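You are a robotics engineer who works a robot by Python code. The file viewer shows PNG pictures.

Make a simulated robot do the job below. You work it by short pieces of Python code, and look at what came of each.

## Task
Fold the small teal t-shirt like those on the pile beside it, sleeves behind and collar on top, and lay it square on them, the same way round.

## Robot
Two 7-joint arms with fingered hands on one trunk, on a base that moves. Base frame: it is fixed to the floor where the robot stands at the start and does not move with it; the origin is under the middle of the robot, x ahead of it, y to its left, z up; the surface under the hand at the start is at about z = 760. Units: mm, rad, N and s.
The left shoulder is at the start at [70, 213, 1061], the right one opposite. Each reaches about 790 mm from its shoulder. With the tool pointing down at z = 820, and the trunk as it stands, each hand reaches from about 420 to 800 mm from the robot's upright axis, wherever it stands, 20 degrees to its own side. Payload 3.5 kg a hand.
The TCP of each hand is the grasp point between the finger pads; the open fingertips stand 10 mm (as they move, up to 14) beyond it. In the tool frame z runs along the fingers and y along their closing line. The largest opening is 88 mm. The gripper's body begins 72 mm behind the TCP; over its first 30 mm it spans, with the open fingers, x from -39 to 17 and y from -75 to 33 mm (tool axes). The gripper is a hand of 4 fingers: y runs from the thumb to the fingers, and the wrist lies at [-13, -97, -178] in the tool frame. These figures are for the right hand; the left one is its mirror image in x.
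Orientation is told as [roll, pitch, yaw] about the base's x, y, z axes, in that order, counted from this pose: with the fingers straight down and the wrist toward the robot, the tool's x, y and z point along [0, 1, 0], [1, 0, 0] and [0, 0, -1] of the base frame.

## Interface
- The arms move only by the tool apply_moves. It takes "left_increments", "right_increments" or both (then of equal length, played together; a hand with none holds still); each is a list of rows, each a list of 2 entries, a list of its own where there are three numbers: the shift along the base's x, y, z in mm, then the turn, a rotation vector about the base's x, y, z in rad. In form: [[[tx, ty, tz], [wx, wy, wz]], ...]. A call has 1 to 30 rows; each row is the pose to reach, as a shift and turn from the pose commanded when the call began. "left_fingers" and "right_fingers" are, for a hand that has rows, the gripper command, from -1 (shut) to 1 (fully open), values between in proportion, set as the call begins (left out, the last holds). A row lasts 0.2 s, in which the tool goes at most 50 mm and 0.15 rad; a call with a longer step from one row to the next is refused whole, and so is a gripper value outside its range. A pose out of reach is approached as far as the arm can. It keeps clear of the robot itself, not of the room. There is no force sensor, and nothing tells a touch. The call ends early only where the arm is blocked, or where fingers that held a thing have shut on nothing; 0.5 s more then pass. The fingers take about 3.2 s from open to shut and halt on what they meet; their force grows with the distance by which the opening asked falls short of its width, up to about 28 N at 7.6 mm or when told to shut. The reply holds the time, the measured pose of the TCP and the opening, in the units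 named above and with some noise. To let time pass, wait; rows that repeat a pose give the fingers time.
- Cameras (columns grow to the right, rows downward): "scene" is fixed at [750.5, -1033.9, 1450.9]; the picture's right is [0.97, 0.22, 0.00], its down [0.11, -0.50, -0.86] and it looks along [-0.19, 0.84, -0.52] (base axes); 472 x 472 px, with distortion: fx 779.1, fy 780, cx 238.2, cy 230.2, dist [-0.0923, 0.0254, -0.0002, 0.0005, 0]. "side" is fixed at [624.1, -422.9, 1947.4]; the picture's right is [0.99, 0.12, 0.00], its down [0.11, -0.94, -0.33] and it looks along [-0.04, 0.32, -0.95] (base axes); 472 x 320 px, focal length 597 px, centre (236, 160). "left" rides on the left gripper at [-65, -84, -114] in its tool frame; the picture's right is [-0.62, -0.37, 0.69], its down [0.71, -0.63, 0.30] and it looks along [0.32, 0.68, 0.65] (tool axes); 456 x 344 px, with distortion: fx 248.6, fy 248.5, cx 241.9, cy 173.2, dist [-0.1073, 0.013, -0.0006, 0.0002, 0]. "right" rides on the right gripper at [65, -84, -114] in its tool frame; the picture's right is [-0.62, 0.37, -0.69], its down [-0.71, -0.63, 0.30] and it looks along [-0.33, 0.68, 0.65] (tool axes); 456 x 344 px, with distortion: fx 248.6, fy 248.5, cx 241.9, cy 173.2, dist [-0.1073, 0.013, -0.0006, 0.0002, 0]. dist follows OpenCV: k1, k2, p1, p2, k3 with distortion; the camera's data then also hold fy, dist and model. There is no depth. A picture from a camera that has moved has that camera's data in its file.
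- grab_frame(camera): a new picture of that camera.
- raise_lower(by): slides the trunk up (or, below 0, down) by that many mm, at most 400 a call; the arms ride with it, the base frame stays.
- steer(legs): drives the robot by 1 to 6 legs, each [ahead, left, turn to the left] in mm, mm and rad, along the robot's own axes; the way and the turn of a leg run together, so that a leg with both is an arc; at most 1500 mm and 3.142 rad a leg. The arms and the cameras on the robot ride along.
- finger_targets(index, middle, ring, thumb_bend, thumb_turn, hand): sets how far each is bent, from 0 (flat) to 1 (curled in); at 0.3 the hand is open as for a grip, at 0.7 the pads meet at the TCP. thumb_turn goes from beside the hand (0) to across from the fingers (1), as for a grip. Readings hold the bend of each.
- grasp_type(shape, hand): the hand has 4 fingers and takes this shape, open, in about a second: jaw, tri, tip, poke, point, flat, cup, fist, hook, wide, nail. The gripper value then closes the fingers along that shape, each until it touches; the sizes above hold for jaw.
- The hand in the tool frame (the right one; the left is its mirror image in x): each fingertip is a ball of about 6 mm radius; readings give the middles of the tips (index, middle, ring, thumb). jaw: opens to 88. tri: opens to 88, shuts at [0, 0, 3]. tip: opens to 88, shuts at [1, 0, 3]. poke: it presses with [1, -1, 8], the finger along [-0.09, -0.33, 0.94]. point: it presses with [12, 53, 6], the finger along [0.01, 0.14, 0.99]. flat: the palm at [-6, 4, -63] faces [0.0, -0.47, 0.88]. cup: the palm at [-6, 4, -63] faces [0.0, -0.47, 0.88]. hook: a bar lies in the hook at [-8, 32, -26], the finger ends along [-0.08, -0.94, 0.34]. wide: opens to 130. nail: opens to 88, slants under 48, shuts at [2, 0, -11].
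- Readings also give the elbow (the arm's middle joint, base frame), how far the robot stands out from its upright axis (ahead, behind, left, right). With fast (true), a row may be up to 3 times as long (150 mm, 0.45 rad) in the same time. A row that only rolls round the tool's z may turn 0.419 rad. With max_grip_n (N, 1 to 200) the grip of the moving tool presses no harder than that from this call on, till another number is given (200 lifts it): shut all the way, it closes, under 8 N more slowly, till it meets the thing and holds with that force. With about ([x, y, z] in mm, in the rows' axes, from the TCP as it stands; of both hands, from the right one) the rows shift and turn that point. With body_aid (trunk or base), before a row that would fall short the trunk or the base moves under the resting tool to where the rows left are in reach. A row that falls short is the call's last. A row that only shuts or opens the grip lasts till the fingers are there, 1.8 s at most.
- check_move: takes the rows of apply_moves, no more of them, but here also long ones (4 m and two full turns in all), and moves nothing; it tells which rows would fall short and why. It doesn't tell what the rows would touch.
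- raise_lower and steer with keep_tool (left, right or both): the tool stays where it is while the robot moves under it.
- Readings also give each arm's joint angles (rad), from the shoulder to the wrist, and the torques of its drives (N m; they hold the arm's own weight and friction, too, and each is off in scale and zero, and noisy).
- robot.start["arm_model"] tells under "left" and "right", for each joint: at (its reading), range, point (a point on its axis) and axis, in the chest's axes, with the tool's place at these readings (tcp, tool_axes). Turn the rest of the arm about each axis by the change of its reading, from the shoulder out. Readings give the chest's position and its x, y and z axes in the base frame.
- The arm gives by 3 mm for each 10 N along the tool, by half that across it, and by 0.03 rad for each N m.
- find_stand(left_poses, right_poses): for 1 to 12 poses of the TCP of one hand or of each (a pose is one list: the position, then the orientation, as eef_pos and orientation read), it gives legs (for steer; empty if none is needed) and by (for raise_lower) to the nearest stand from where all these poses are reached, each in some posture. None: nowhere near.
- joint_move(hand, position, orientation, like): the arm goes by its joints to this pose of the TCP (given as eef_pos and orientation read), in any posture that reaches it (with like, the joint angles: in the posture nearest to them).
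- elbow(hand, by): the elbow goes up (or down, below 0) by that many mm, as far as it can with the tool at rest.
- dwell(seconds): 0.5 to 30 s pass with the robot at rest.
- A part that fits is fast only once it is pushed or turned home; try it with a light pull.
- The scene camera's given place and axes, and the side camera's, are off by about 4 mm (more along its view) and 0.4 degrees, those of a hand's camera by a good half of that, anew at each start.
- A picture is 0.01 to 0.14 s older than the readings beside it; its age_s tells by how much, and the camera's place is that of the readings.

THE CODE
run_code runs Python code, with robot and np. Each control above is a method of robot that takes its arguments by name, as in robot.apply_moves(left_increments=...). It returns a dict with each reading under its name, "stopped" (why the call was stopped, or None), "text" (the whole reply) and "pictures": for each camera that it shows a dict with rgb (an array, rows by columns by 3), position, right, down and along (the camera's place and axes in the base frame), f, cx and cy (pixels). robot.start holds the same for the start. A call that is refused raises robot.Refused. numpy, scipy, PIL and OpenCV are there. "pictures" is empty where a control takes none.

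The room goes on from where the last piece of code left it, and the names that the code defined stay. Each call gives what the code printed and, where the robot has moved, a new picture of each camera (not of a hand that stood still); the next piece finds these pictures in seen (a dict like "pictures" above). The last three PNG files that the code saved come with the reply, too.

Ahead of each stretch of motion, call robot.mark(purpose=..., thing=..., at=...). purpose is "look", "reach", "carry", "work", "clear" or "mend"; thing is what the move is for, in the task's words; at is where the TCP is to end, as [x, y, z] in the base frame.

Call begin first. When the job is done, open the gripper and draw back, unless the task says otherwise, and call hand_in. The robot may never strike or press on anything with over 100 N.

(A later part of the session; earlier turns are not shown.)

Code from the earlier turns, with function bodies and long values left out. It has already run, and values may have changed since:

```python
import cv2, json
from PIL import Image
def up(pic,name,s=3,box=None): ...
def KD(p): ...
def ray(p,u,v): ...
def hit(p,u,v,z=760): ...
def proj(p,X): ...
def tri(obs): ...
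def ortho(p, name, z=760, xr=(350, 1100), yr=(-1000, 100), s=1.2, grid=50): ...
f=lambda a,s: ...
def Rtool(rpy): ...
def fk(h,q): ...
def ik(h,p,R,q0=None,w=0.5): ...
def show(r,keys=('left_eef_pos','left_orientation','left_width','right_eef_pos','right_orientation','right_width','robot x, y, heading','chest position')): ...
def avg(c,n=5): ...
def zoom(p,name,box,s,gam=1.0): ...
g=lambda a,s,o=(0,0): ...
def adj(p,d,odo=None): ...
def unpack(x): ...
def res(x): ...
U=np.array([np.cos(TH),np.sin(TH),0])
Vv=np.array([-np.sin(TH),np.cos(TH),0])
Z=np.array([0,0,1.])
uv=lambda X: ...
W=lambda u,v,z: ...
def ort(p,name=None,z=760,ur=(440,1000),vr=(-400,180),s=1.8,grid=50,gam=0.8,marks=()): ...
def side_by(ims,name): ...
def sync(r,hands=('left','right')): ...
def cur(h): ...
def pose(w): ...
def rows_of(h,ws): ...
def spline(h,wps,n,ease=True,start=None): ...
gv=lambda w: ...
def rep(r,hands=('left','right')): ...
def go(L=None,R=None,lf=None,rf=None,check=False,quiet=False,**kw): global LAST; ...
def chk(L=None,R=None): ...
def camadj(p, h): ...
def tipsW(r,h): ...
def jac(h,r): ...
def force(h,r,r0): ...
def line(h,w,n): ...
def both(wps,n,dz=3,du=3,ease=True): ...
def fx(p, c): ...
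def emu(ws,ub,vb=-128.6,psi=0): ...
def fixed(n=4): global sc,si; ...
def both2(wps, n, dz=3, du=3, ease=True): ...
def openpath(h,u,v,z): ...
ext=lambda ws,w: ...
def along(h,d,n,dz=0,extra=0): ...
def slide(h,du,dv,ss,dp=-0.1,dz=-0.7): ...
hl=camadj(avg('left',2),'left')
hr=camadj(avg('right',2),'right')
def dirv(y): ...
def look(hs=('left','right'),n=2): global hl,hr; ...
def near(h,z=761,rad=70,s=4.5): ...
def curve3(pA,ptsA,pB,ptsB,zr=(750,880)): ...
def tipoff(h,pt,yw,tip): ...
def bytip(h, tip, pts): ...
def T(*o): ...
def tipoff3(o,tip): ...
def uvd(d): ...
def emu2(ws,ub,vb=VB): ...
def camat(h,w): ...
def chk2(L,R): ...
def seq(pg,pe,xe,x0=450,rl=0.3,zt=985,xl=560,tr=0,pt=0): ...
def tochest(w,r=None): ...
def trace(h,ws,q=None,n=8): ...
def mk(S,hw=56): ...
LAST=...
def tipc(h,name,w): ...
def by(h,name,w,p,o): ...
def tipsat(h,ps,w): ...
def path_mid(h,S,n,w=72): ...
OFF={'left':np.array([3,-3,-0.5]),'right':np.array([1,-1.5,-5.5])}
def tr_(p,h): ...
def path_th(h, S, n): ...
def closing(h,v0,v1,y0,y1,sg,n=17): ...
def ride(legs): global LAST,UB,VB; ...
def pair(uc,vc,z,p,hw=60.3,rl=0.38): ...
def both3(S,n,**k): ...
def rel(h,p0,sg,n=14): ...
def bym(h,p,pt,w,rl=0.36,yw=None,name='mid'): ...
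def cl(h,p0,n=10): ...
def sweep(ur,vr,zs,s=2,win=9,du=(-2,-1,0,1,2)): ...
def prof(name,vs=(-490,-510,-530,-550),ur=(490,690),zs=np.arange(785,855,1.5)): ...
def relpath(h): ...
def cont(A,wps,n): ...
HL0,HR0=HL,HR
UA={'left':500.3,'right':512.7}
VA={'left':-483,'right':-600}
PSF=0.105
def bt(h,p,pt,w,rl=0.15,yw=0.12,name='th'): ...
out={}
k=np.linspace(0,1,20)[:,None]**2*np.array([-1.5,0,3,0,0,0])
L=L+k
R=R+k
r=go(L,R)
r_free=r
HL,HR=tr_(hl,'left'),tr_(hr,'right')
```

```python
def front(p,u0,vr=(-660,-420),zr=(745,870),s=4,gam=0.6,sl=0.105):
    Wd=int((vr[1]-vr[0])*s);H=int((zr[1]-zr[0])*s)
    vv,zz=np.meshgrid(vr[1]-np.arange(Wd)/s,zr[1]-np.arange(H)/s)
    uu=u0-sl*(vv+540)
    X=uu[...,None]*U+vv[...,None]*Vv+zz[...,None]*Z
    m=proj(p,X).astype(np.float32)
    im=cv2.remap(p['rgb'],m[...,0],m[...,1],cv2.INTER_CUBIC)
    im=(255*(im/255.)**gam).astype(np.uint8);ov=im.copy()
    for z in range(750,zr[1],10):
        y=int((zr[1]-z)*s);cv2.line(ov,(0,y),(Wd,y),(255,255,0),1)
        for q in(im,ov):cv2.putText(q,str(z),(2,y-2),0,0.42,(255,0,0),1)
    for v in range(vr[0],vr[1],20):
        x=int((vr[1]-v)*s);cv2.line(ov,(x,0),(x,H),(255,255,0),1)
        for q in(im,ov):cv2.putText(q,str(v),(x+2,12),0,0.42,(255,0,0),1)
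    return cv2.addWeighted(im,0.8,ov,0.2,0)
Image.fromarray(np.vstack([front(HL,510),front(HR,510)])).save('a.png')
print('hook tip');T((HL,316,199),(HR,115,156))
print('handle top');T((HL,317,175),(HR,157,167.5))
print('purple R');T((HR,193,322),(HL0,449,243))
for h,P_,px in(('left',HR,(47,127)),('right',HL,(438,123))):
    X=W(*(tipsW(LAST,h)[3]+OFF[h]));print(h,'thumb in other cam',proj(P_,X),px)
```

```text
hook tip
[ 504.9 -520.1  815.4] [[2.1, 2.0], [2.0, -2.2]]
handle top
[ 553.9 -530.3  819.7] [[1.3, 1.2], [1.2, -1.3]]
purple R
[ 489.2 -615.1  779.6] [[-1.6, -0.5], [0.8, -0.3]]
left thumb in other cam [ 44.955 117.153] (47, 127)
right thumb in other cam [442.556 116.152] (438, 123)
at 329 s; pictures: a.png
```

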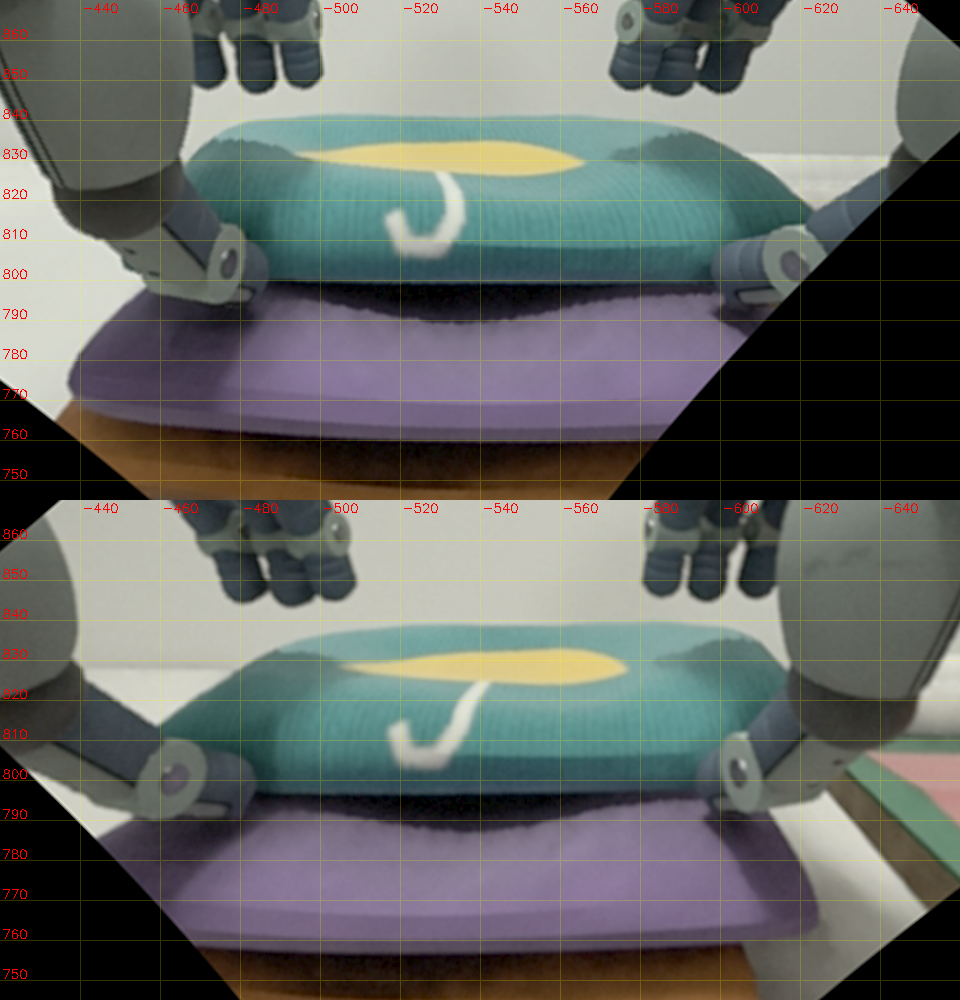

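```python
def pinch(h,n=10):
    c=cur(h);t0=tipsW(r_free,h)[3]+OFF[h]          # true thumb now
    m0=np.array(c[:3])+tipoff3(c[3:],tipc(h,'th',46))
    o=[]
    for i in range(1,n+1):
        w=max(0,46-5.4*i)
        du=np.interp(i,[0,2,5,8,10],[t0[0]-UA[h],-10.5,-3,3.5,5]);z=np.interp(i,[0,2,5,8,10],[t0[2],803.5,803,808,809.5])
        tgt=np.array([UA[h]+du,t0[1]+(du-(t0[0]-UA[h]))*PSF,z])
        o.append(by(h,'th',w,m0+tgt-t0,c[3:]))
    return np.array(o)
L,R=pinch('left'),pinch('right')
print(chk2(L,R))
for i,(a,b) in enumerate(zip(L,R)):
    w=max(0,46-5.4*(i+1));e=np.array([-2.8,0,2.1])
    print(i,a[:3].round(1),b[:3].round(1),(tipsat('left',a,w)+OFF['left']+e)[[1,3]][:,[0,2]].round(0).tolist(),(tipsat('right',b,w)+OFF['right']+e)[[1,3]][:,[0,2]].round(0).tolist())
robot.mark(purpose='mend',thing='teal t-shirt',at=[float(x) for x in W(*L[-1][:3])])
r=go(L,R,-1,-1)
look(n=3);HL,HR=tr_(hl,'left'),tr_(hr,'right')
side_by([zoom(HL,None,(150,40,456,344),3,0.65),zoom(HR,None,(0,40,306,344),3,0.65)],'a.png')
Image.fromarray(np.vstack([front(HL,510),front(HR,510)])).save('b.png')
print(tipsW(r,'left')+OFF['left'],tipsW(r,'right')+OFF['right'],force('left',r,r_free),force('right',r,r_free))
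```

```text
every row is in reach
0 [ 502.7 -481.7  826.7] [ 517.1 -596.9  831.4] [[524.0, 845.0], [487.0, 807.0]] [[538.0, 845.0], [500.0, 807.0]]
1 [ 503.5 -481.4  822.9] [ 518.3 -597.   827.4] [[523.0, 840.0], [489.0, 805.0]] [[537.0, 839.0], [502.0, 805.0]]
2 [ 504.3 -481.1  820.7] [ 519.  -597.1  825.2] [[522.0, 835.0], [492.0, 805.0]] [[536.0, 835.0], [505.0, 805.0]]
3 [ 505.  -480.8  818.5] [ 519.8 -597.3  823. ] [[521.0, 831.0], [494.0, 805.0]] [[535.0, 831.0], [508.0, 804.0]]
4 [ 505.7 -480.5  816.3] [ 520.6 -597.4  820.8] [[520.0, 827.0], [497.0, 805.0]] [[534.0, 826.0], [510.0, 804.0]]
5 [ 506.1 -480.3  815.9] [ 521.  -597.6  820.5] [[518.0, 824.0], [499.0, 806.0]] [[533.0, 824.0], [512.0, 806.0]]
6 [ 506.5 -480.   815.6] [ 521.4 -597.7  820.1] [[517.0, 822.0], [501.0, 808.0]] [[531.0, 822.0], [514.0, 808.0]]
7 [ 506.8 -479.7  815.2] [ 521.9 -597.9  819.8] [[516.0, 820.0], [503.0, 810.0]] [[530.0, 819.0], [516.0, 809.0]]
8 [ 506.7 -479.7  814.9] [ 521.7 -598.   819.5] [[514.0, 818.0], [504.0, 810.0]] [[529.0, 818.0], [517.0, 810.0]]
9 [ 507.4 -479.6  815.7] [ 522.5 -598.   820.2] [[515.0, 819.0], [505.0, 811.0]] [[530.0, 819.0], [518.0, 811.0]]
t 331.5 stopped: None chest z 1060.5
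  left meas [ 504.2 -479.6  817.7] [-0.134 -0.862 -0.027] err [-3.2 -0.   2. ] w 0.0 tq [13.18, 1.8, -0.1, -1.16, -0.43, 0.37, -0.01] 
     tips [[-5.3, 4.5, 3.8], [10.6, 3.8, 4.8], [23.8, 0.3, 0.8], [-0.9, -10.4, 4.6]] bend [0.68, 0.7, 0.71, 0.7, 1.0]
  right meas [ 519.3 -596.4  821.7] [ 0.157 -0.859  0.217] err [-3.1  1.5  1.5] w 0.0 tq [12.61, 1.99, -1.47, -1.51, -0.15, 0.41, -0.03] 
     tips [[2.7, 2.7, 3.4], [-10.7, 2.3, 4.8], [-23.7, -1.1, -0.7], [0.2, -10.4, 3.3]] bend [0.69, 0.71, 0.72, 0.7, 1.0]
[[ 512.304 -488.509  818.626]
 [ 514.635 -472.943  816.067]
 [ 511.055 -459.225  814.842]
 [ 503.772 -484.024  806.416]] [[ 523.524 -593.956  816.327]
 [ 528.643 -606.156  813.752]
 [ 526.91  -620.567  813.398]
 [ 515.919 -598.177  806.217]] [-0.035 -0.552  2.072] [-1.385  0.185  1.241]
at 332 s; pictures: scene, right, left, side, a.png, b.png
```

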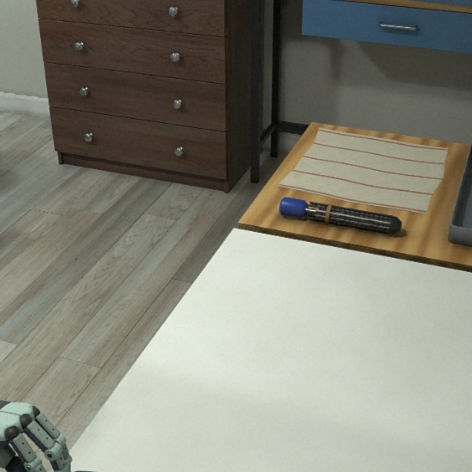

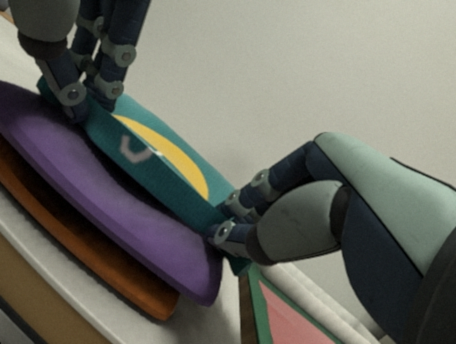

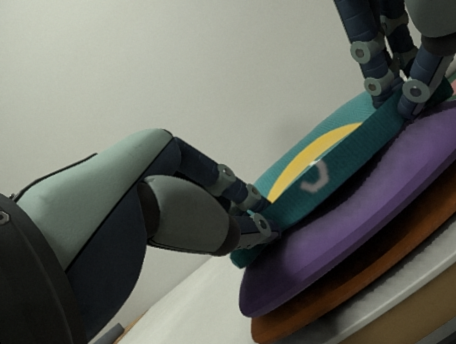

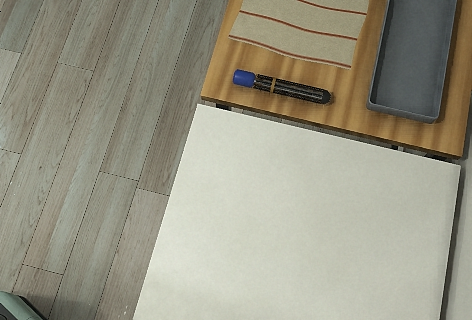

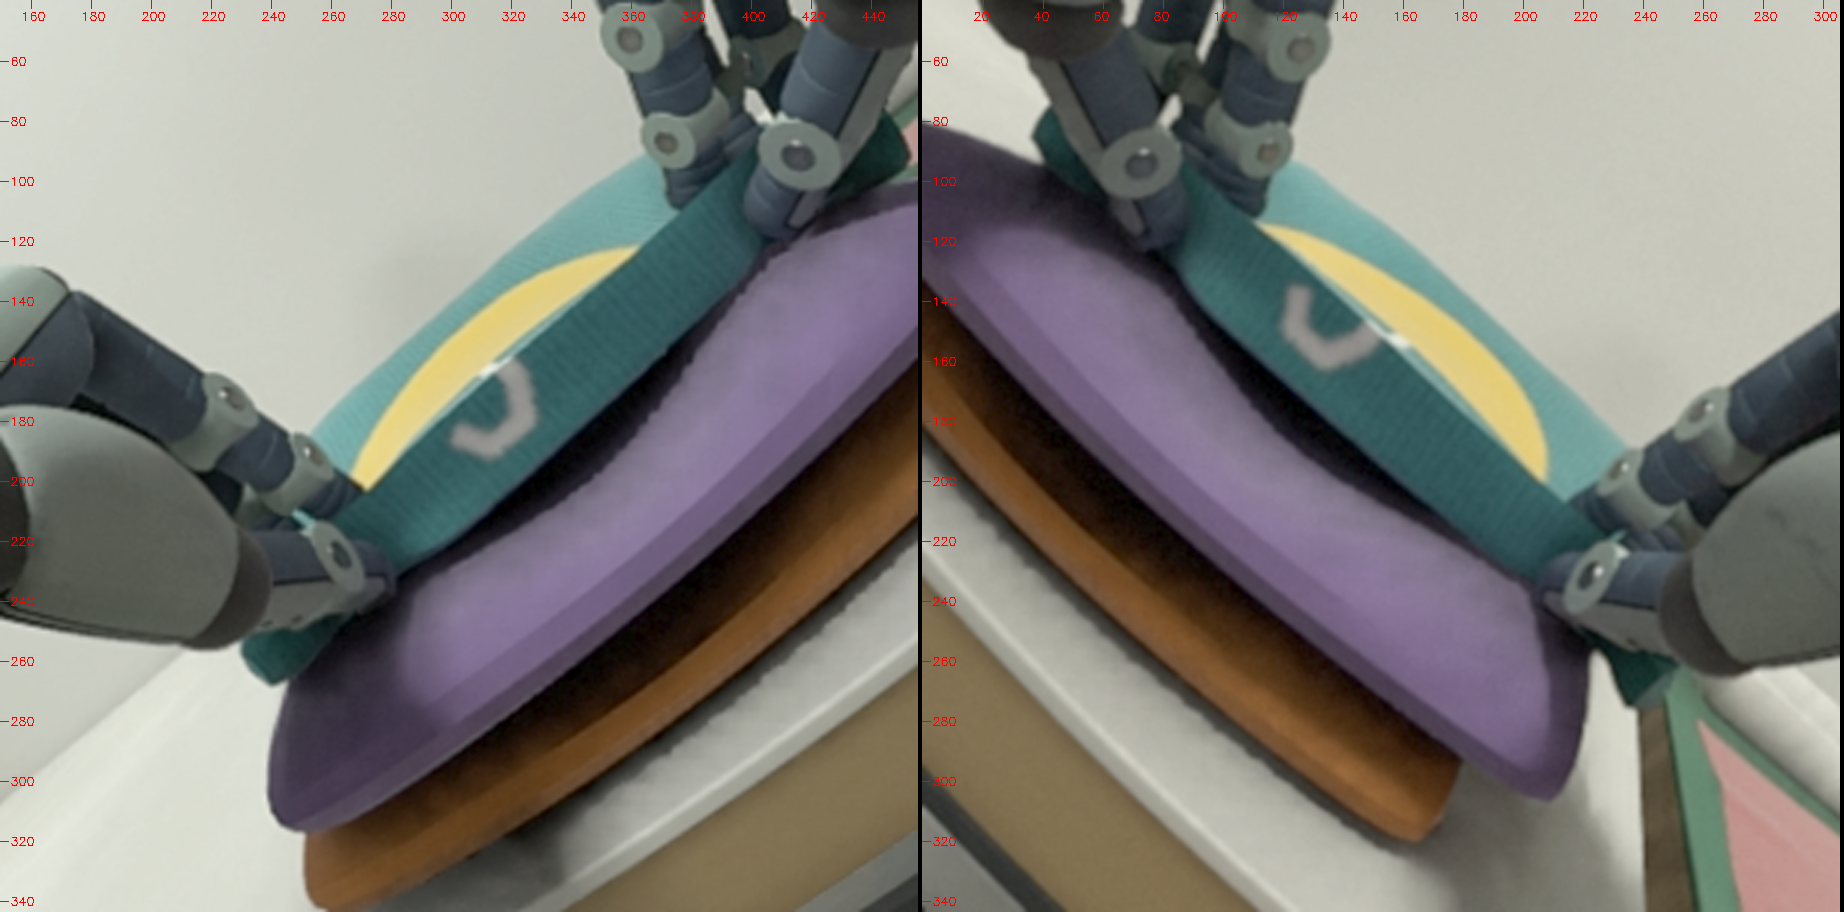

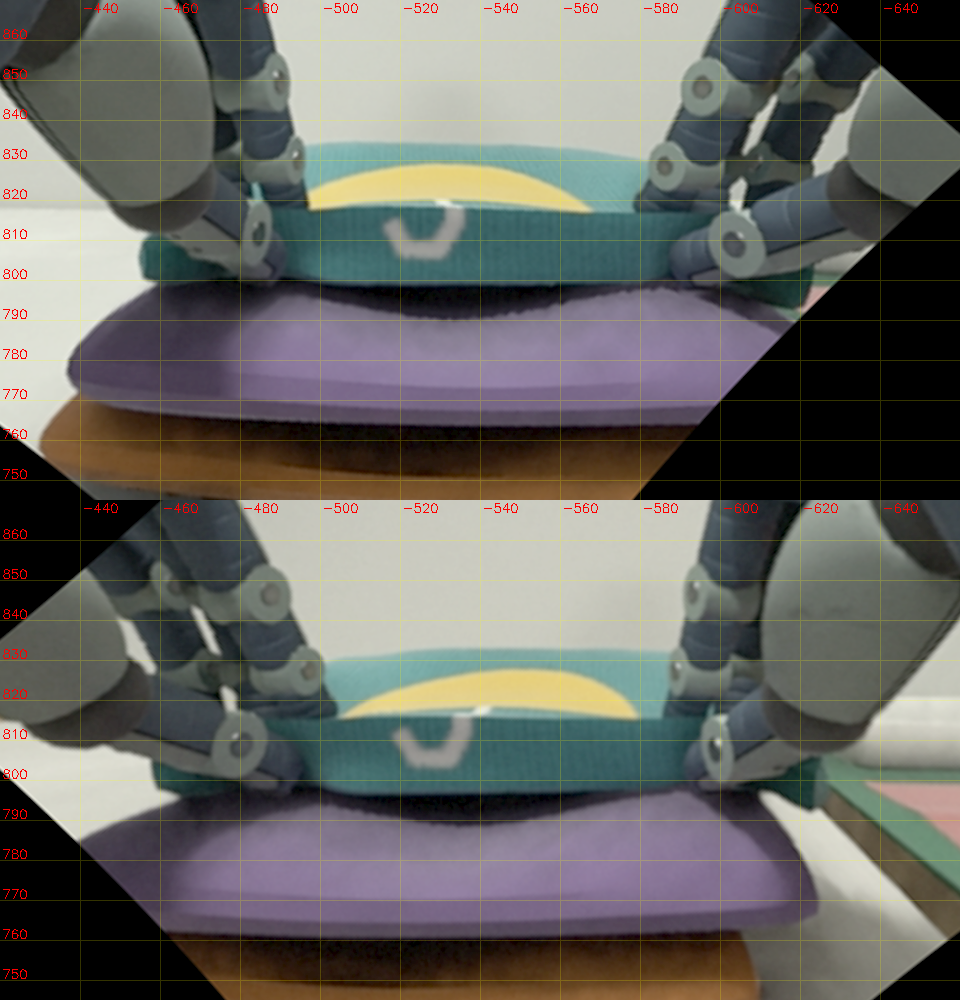

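```python
HL1,HR1=HL,HR
wps=[[-2,0.5,8,0,0,0],[-13,4.5,12,0,0,0],[-19,6,5,0,0,0]]
L=spline('left',[cur('left')+w for w in np.array(wps)],9);R=spline('right',[cur('right')+w for w in np.array(wps)],9)
print(chk2(L,R))
robot.mark(purpose='mend',thing='teal t-shirt',at=[float(x) for x in W(*L[-1][:3])])
r=go(L,R)
look(n=3);HL,HR=tr_(hl,'left'),tr_(hr,'right')
side_by([zoom(HL,None,(150,40,456,344),3,0.65),zoom(HR,None,(0,40,306,344),3,0.65)],'a.png')
Image.fromarray(np.vstack([np.hstack([front(HL1,482),front(HL,482)]),np.hstack([front(HR1,482),front(HR,482)])])).save('b.png')
print(tipsW(r,'left')+OFF['left'],tipsW(r,'right')+OFF['right'])
```

```text
every row is in reach
t 334.0 stopped: None chest z 1060.4
  left meas [ 485.9 -473.   822.5] [-0.134 -0.862 -0.027] err [-2.5  0.6  1.8] w 0.0 tq [12.93, 1.54, -0.09, -1.25, -0.55, 0.63, -0.01] 
     tips [[-4.4, 4.9, 4.5], [9.6, 3.4, 4.1], [22.4, -0.9, -0.5], [-1.4, -8.9, 4.1]] bend [0.67, 0.7, 0.72, 0.7, 1.0]
  right meas [ 500.2 -590.2  827.1] [ 0.157 -0.859  0.217] err [-3.2  1.8  1.9] w 0.0 tq [11.92, 1.14, -1.37, -1.32, -0.21, 0.59, 0.03] 
     tips [[4.8, 4.2, 3.4], [-9.2, 2.5, 5.0], [-23.5, -1.4, -0.3], [0.4, -9.2, 2.6]] bend [0.68, 0.71, 0.72, 0.69, 1.0]
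[[ 494.87  -481.09   823.2  ]
 [ 495.388 -467.171  821.101]
 [ 490.788 -453.742  819.691]
 [ 485.975 -477.822  812.72 ]] [[ 504.704 -585.531  823.077]
 [ 509.33  -598.414  819.328]
 [ 507.844 -614.054  818.333]
 [ 497.043 -591.798  812.997]]
at 334 s; pictures: scene, right, left, side, a.png, b.png
```

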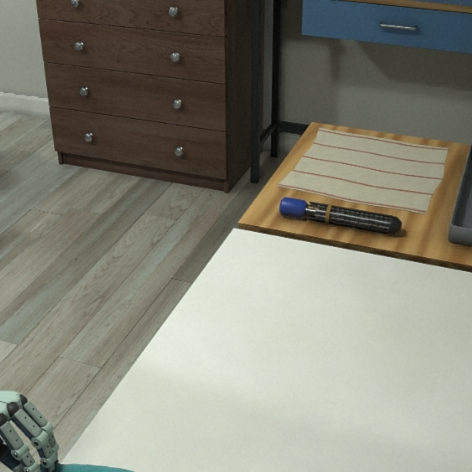

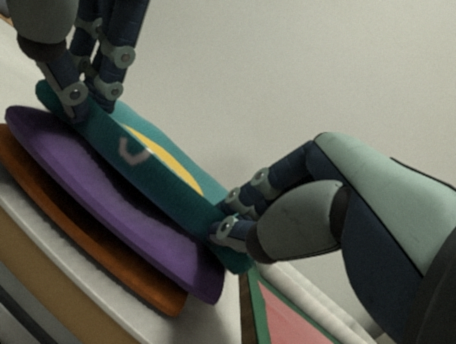

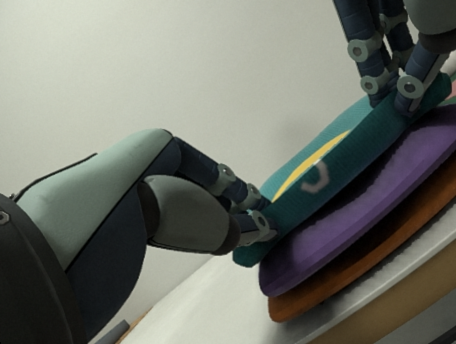

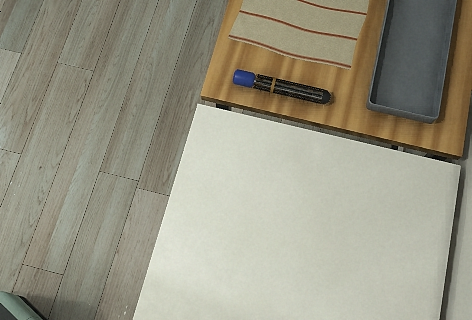

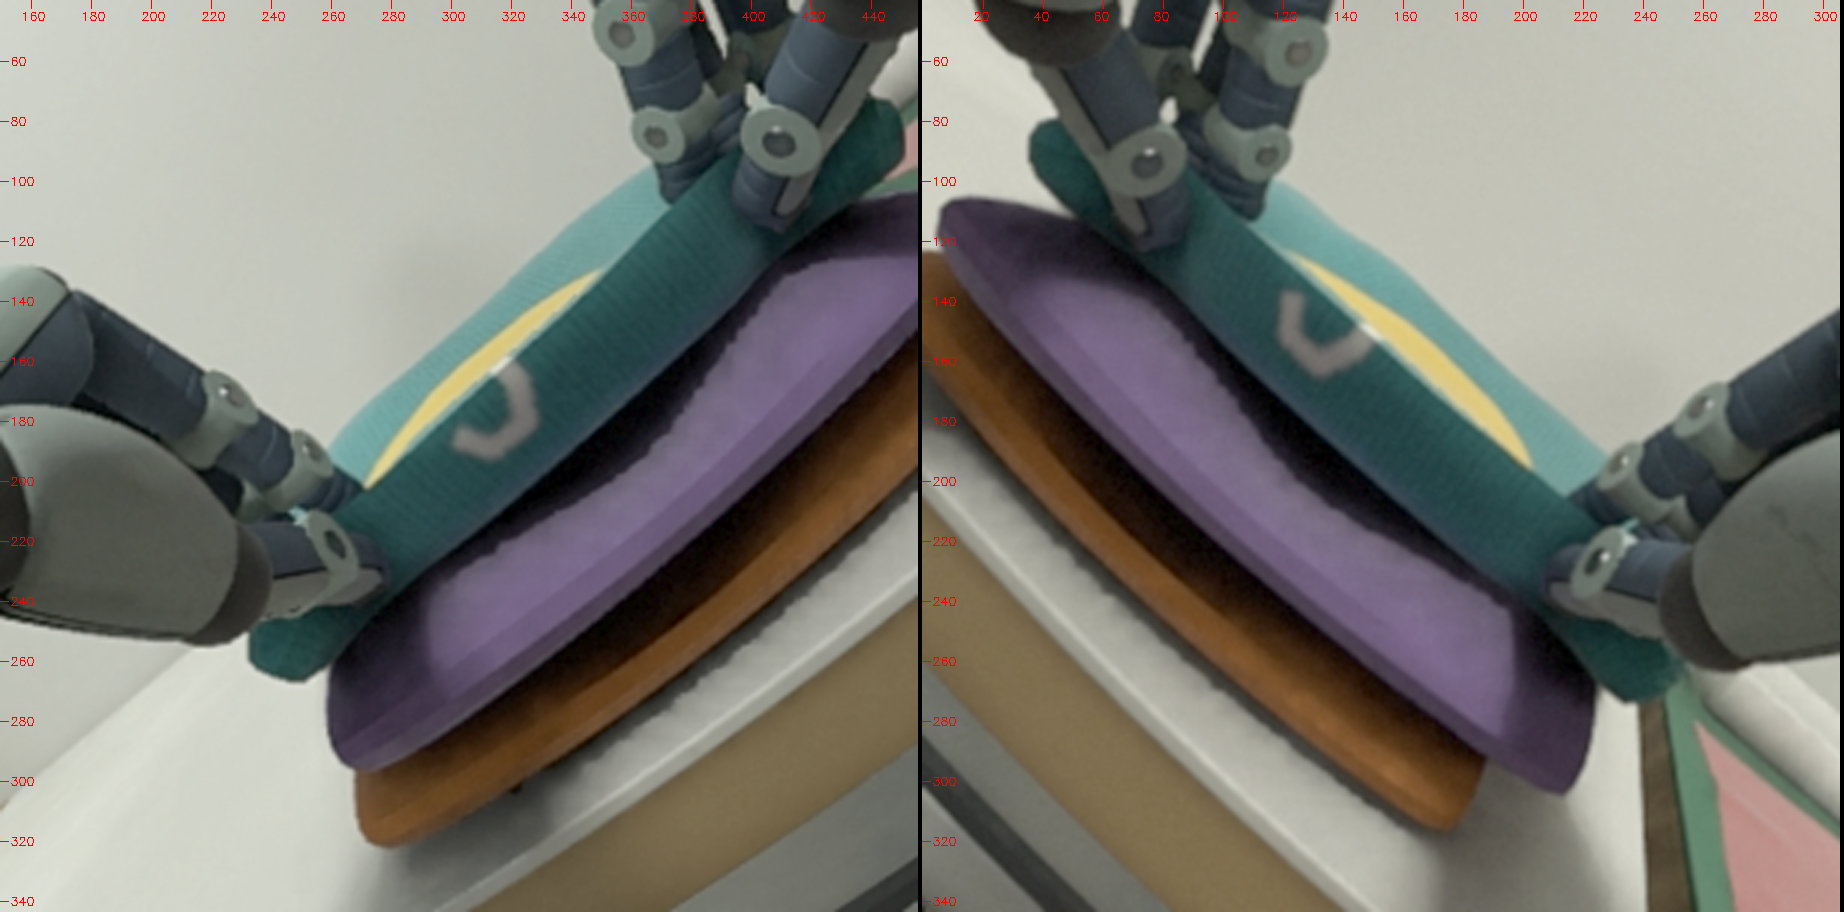

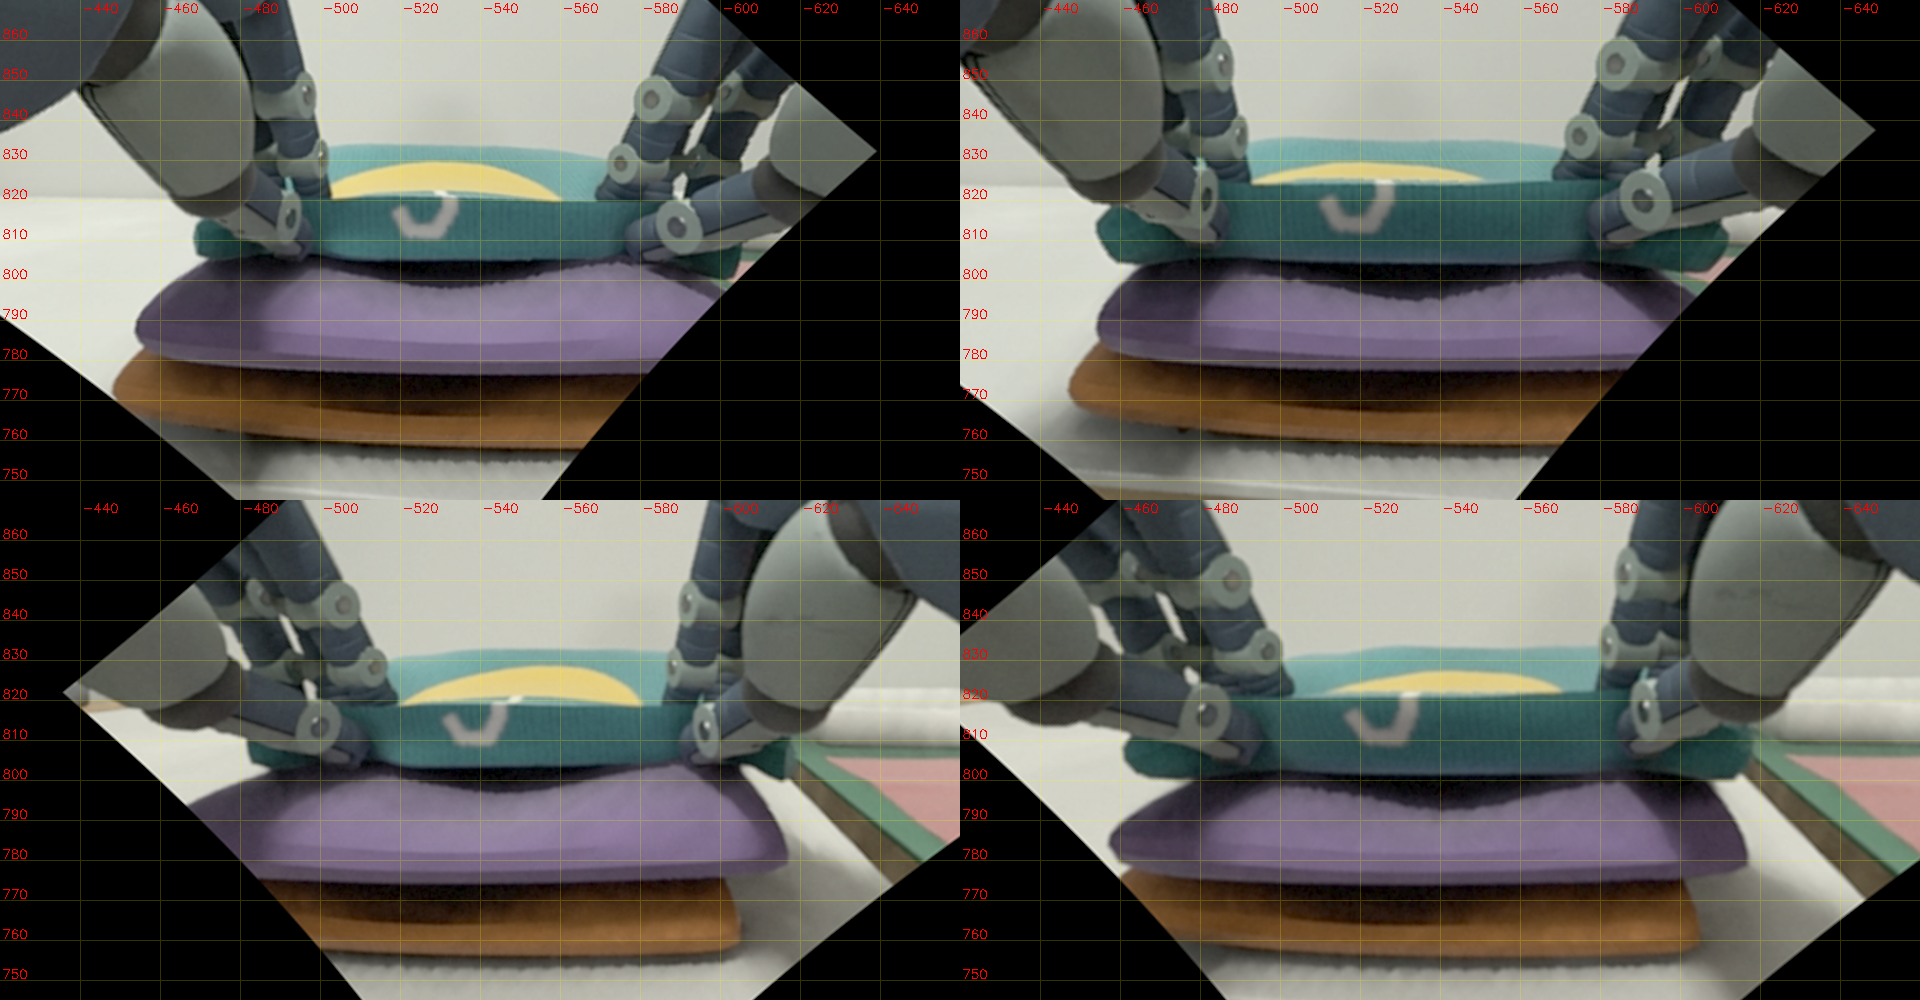

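```python
r_hold=LAST
def unp(h):
    c=cur(h);err=uv(np.array(r_hold[h+'_eef_pos']))-c[:3]
    t0=tipsW(r_hold,h)[3]+OFF[h]
    du=[0,-1,-3,-7,-12,-17,-22,-26,-28.5,-29.5,-29.5,-29,-28];z=[812.3,810,808.5,808,807.5,806,804,801,797,792,787,784,783]
    o=[]
    for i in range(13):
        w=min(64,5.4*(i+1))
        o.append(by(h,'th',w,np.array([t0[0]+du[i],t0[1]+du[i]*PSF,z[i]])-OFF[h]-err+[0.5,0,0.8],c[3:]))
    return np.array(o)
L,R=unp('left'),unp('right')
t=chk2(L,R);print(t,cur('left').round(1),L[:3,:3].round(1),L[-1].round(1),R[-1].round(1))
if t.startswith('every'):
    robot.mark(purpose='mend',thing='pile of t-shirts',at=[float(x) for x in W(*L[-1][:3])])
    r=go(L,R,gv(64),gv(64));r_free=r
    look(n=3);HL,HR=tr_(hl,'left'),tr_(hr,'right')
    side_by([zoom(HL,None,(150,0,456,344),3,0.65),zoom(HR,None,(0,0,306,344),3,0.65)],'a.png')
    Image.fromarray(np.vstack([front(HL,478),front(HR,478)])).save('b.png')
    print(tipsW(r,'left')+OFF['left'],tipsW(r,'right')+OFF['right'])
```

```text
every row is in reach [ 488.4 -473.6  820.7   -0.2   -0.8   -0. ] [[ 490.5 -475.2  819.8]
 [ 491.3 -475.3  819.6]
 [ 491.  -475.6  820.1]] [ 481.8 -478.4  812.5   -0.2   -0.8   -0. ] [ 495.  -590.   817.5    0.2   -0.8    0.2]
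t 337.0 stopped: None chest z 1060.4
  left meas [ 478.7 -478.   814.2] [-0.133 -0.862 -0.025] err [-3.1  0.5  1.7] w 64.1 tq [13.37, 2.0, 0.23, -1.27, -0.56, 0.67, 0.02] 
     tips [[-4.4, 37.9, 3.0], [8.8, 38.0, 3.5], [23.0, 38.4, -0.2], [0.1, -38.5, 3.2]] bend [0.41, 0.41, 0.41, 0.4, 0.99]
  right meas [ 491.7 -587.9  818.9] [ 0.157 -0.857  0.218] err [-3.4  2.1  1.4] w 63.0 tq [11.92, 2.14, -1.02, -1.57, -0.2, 0.55, -0.05] 
     tips [[4.8, 37.9, 2.9], [-8.8, 37.5, 3.1], [-23.0, 38.0, 0.1], [0.4, -38.8, 1.6]] bend [0.41, 0.41, 0.41, 0.41, 0.99]
[[ 508.028 -486.376  840.916]
 [ 510.123 -473.407  839.53 ]
 [ 509.394 -458.819  840.995]
 [ 459.028 -480.716  782.4  ]] [[ 517.318 -578.621  840.664]
 [ 521.676 -591.382  838.84 ]
 [ 524.582 -605.584  839.704]
 [ 468.834 -594.02   783.078]]
at 337 s; pictures: scene, right, left, side, a.png, b.png
```

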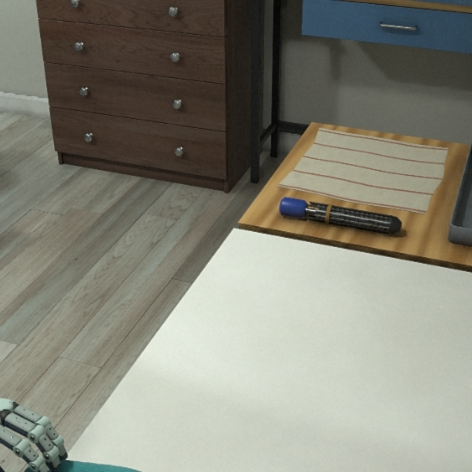

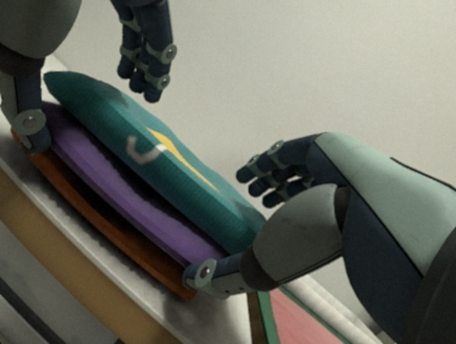

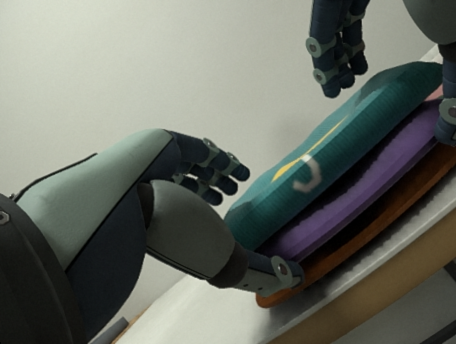

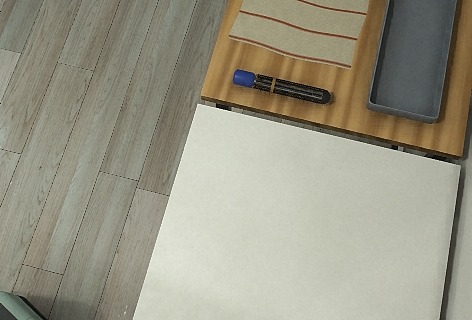

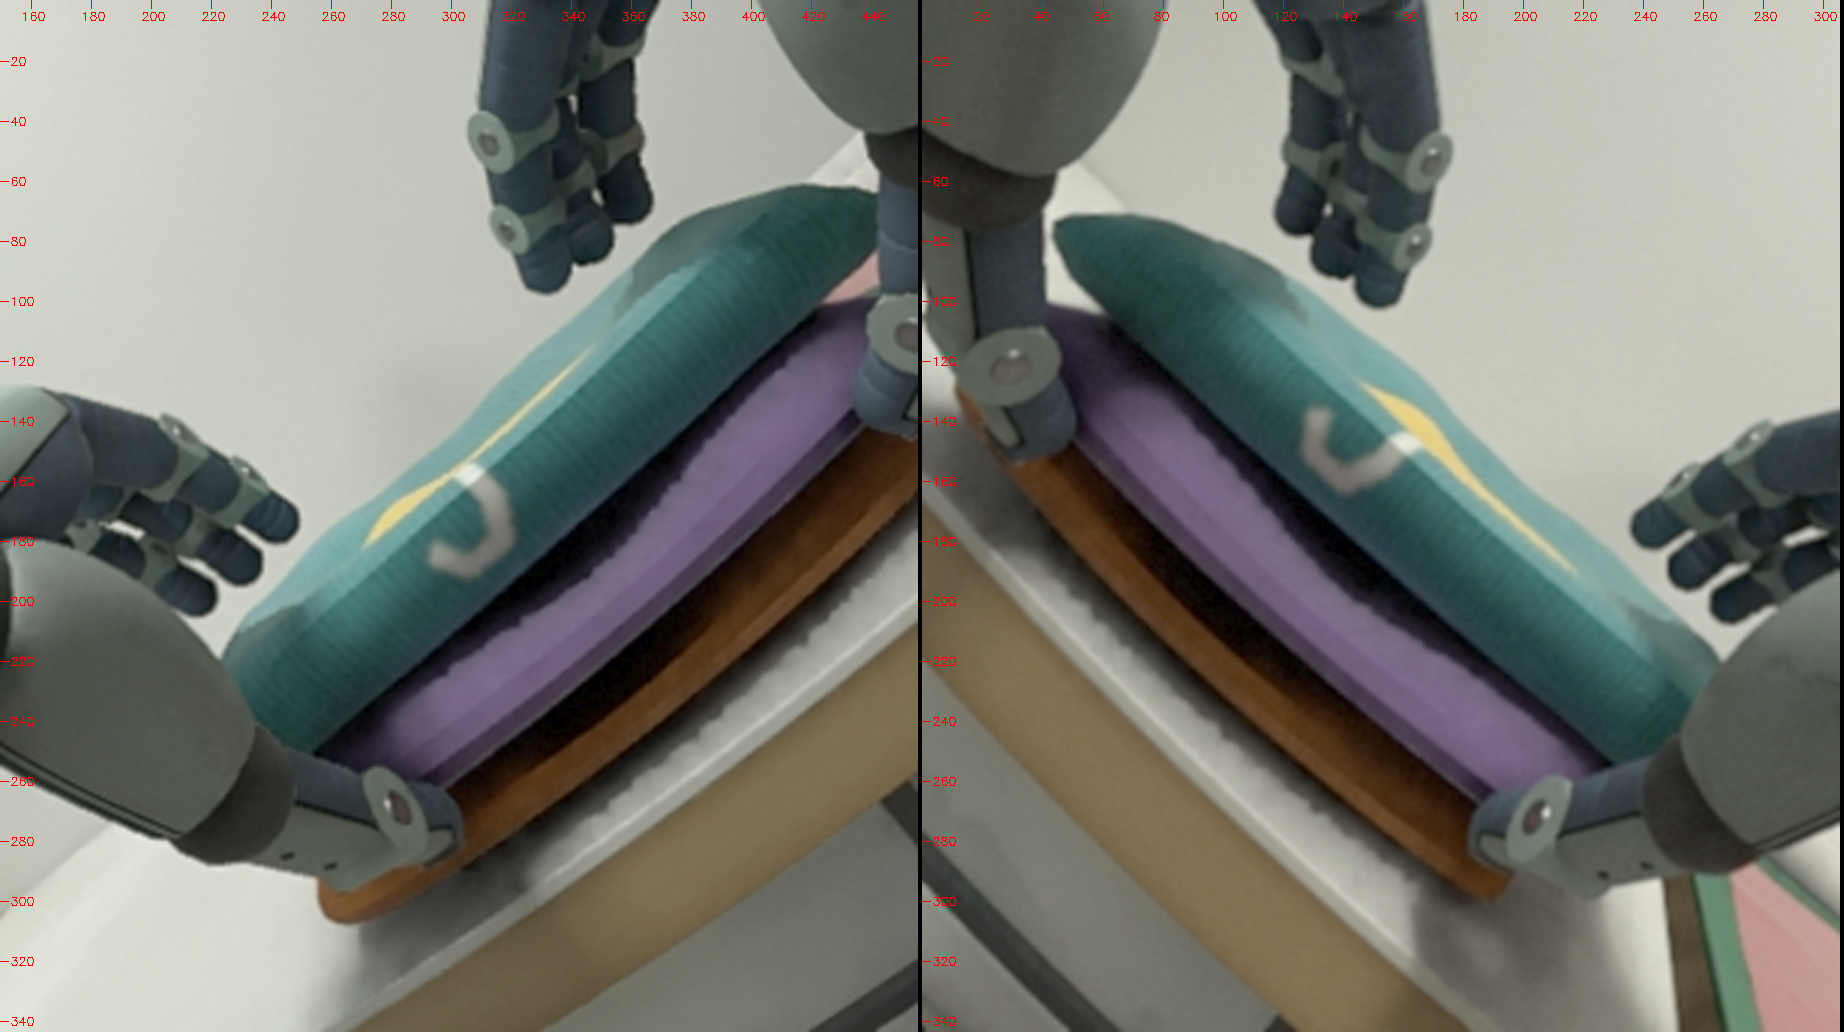

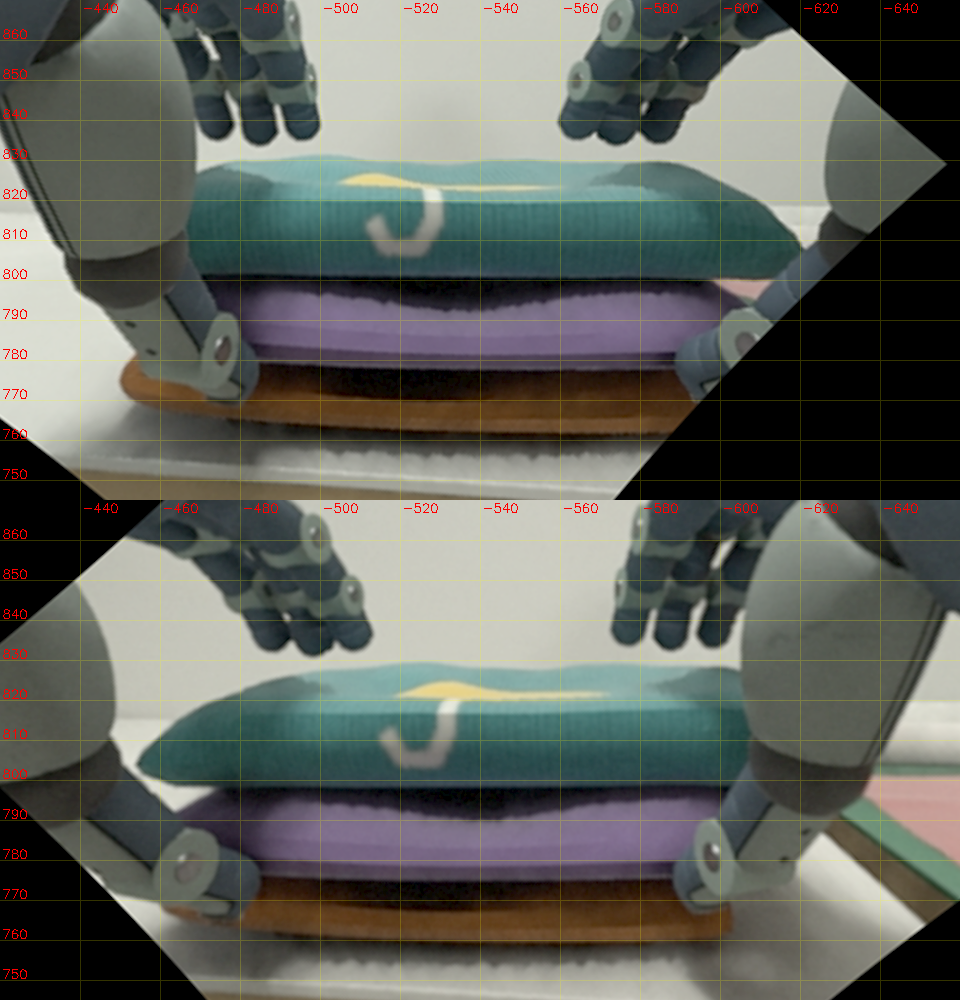

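```python
HL2,HR2=HL,HR
L=spline('left',[cur('left')+[22.5,3.5,0.5,0,0,0]],8);R=spline('right',[cur('right')+[22,3.5,0,0,0,0]],8)
print(chk2(L,R))
robot.mark(purpose='mend',thing='pile of t-shirts',at=[float(x) for x in W(*L[-1][:3])])
r=go(L,R)
look(n=3);HL,HR=tr_(hl,'left'),tr_(hr,'right')
side_by([zoom(HL,None,(150,0,456,344),3,0.65),zoom(HR,None,(0,0,306,344),3,0.65)],'a.png')
print(tipsW(r,'left')+OFF['left'],tipsW(r,'right')+OFF['right'],force('left',r,r_free),force('right',r,r_free))
```

```text
every row is in reach
t 338.9 stopped: None chest z 1060.4
  left meas [ 501.5 -474.3  814.8] [-0.134 -0.86  -0.027] err [-2.8  0.6  1.8] w 64.1 tq [13.81, 1.67, 0.26, -1.68, -0.66, 0.71, 0.04] 
     tips [[-4.4, 37.9, 3.0], [8.8, 38.0, 3.5], [23.0, 38.4, -0.2], [0.1, -38.5, 3.2]] bend [0.41, 0.41, 0.41, 0.4, 0.99]
  right meas [ 513.9 -584.6  819. ] [ 0.157 -0.859  0.216] err [-3.1  1.8  1.5] w 63.0 tq [12.86, 1.86, -0.51, -1.85, -0.26, 0.57, -0.04] 
     tips [[4.8, 37.9, 2.9], [-8.8, 37.5, 3.1], [-23.0, 38.0, 0.1], [0.4, -38.8, 1.6]] bend [0.41, 0.41, 0.41, 0.41, 0.99]
[[ 530.888 -482.797  841.466]
 [ 533.016 -469.835  840.068]
 [ 532.33  -455.244  841.526]
 [ 481.785 -477.037  783.045]] [[ 539.551 -575.423  840.817]
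 [ 543.887 -588.192  838.996]
 [ 546.763 -602.4    839.86 ]
 [ 491.149 -590.701  783.13 ]] [-0.963  0.657 -0.314] [-0.465 -1.108 -0.59 ]
at 339 s; pictures: scene, right, left, side, a.png
```

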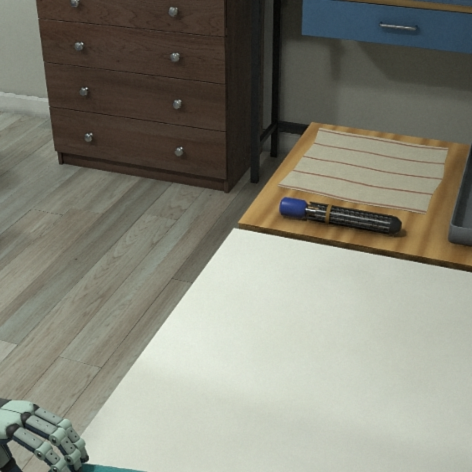

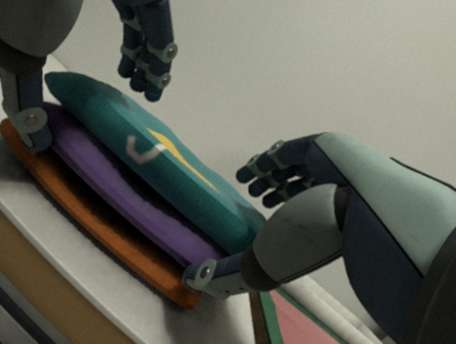

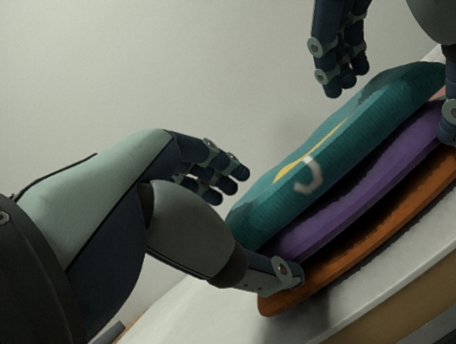

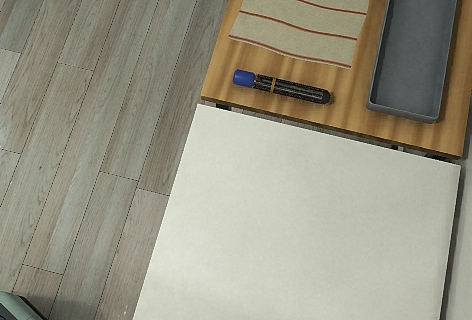

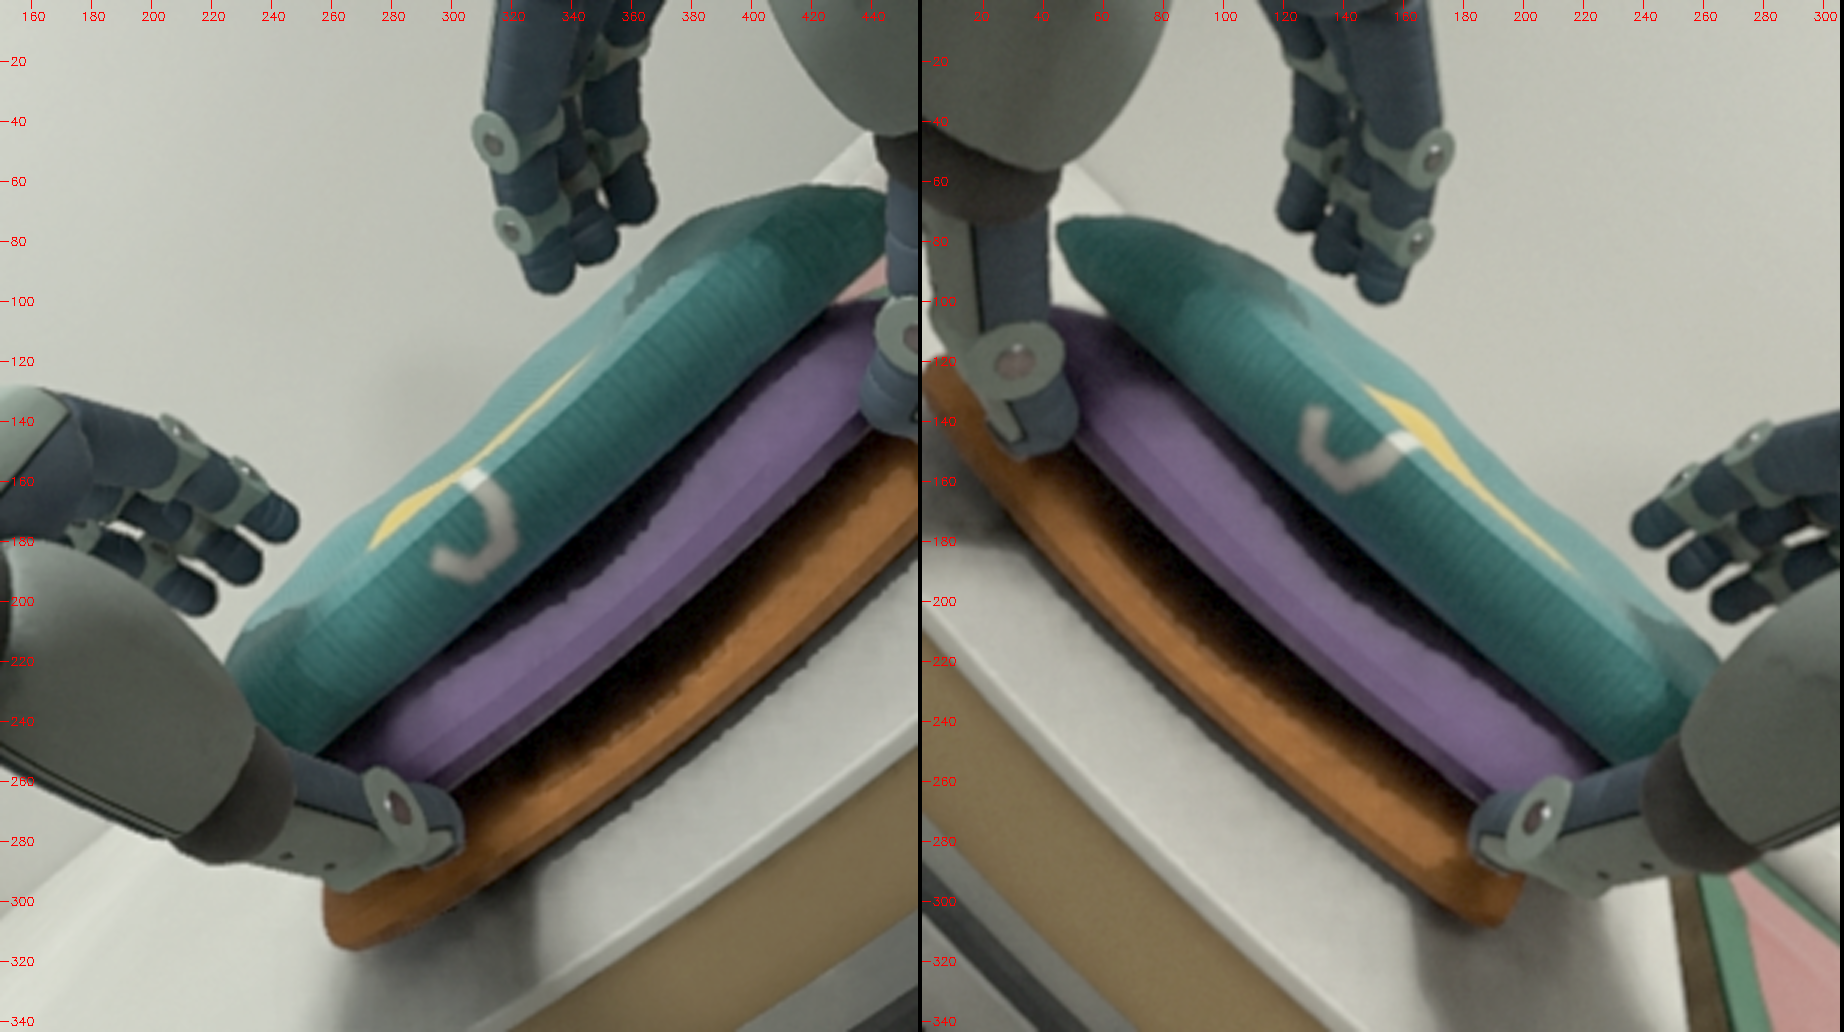

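```python
for nm,a,b in(('orange R',(HR2,189.5,299.5),(HR,191.5,308.5)),('orange L',(HL2,266,307),(HL,267,316))):
    print(nm,[ (uv(hit(*a,z)).round(1).tolist(),uv(hit(*b,z)).round(1).tolist()) for z in(762,766)])
print('hook');T((HL2,296,180),(HR2,131,136.5));T((HL,297.5,182),(HR,131,136))
Image.fromarray(np.vstack([np.hstack([ort(HL2,z=762,ur=(440,540),vr=(-660,-420),s=4,grid=20),ort(HL,z=762,ur=(440,540),vr=(-660,-420),s=4,grid=20)]),np.hstack([ort(HR2,z=762,ur=(440,540),vr=(-660,-420),s=4,grid=20),ort(HR,z=762,ur=(440,540),vr=(-660,-420),s=4,grid=20)])])).save('a.png')
```

```text
orange R [([485.4, -602.8, 762.0], [501.1, -602.4, 762.0]), ([476.7, -601.2, 766.0], [492.8, -600.6, 766.0])]
orange L [([489.6, -441.5, 762.0], [501.7, -439.8, 762.0]), ([480.3, -446.5, 766.0], [493.1, -444.6, 766.0])]
hook
[ 475.6 -515.7  813.6] [[2.7, 2.5], [2.3, -2.9]]
[ 498.7 -511.9  813.4] [[2.0, 1.9], [1.8, -2.1]]
at 339 s; pictures: a.png
```

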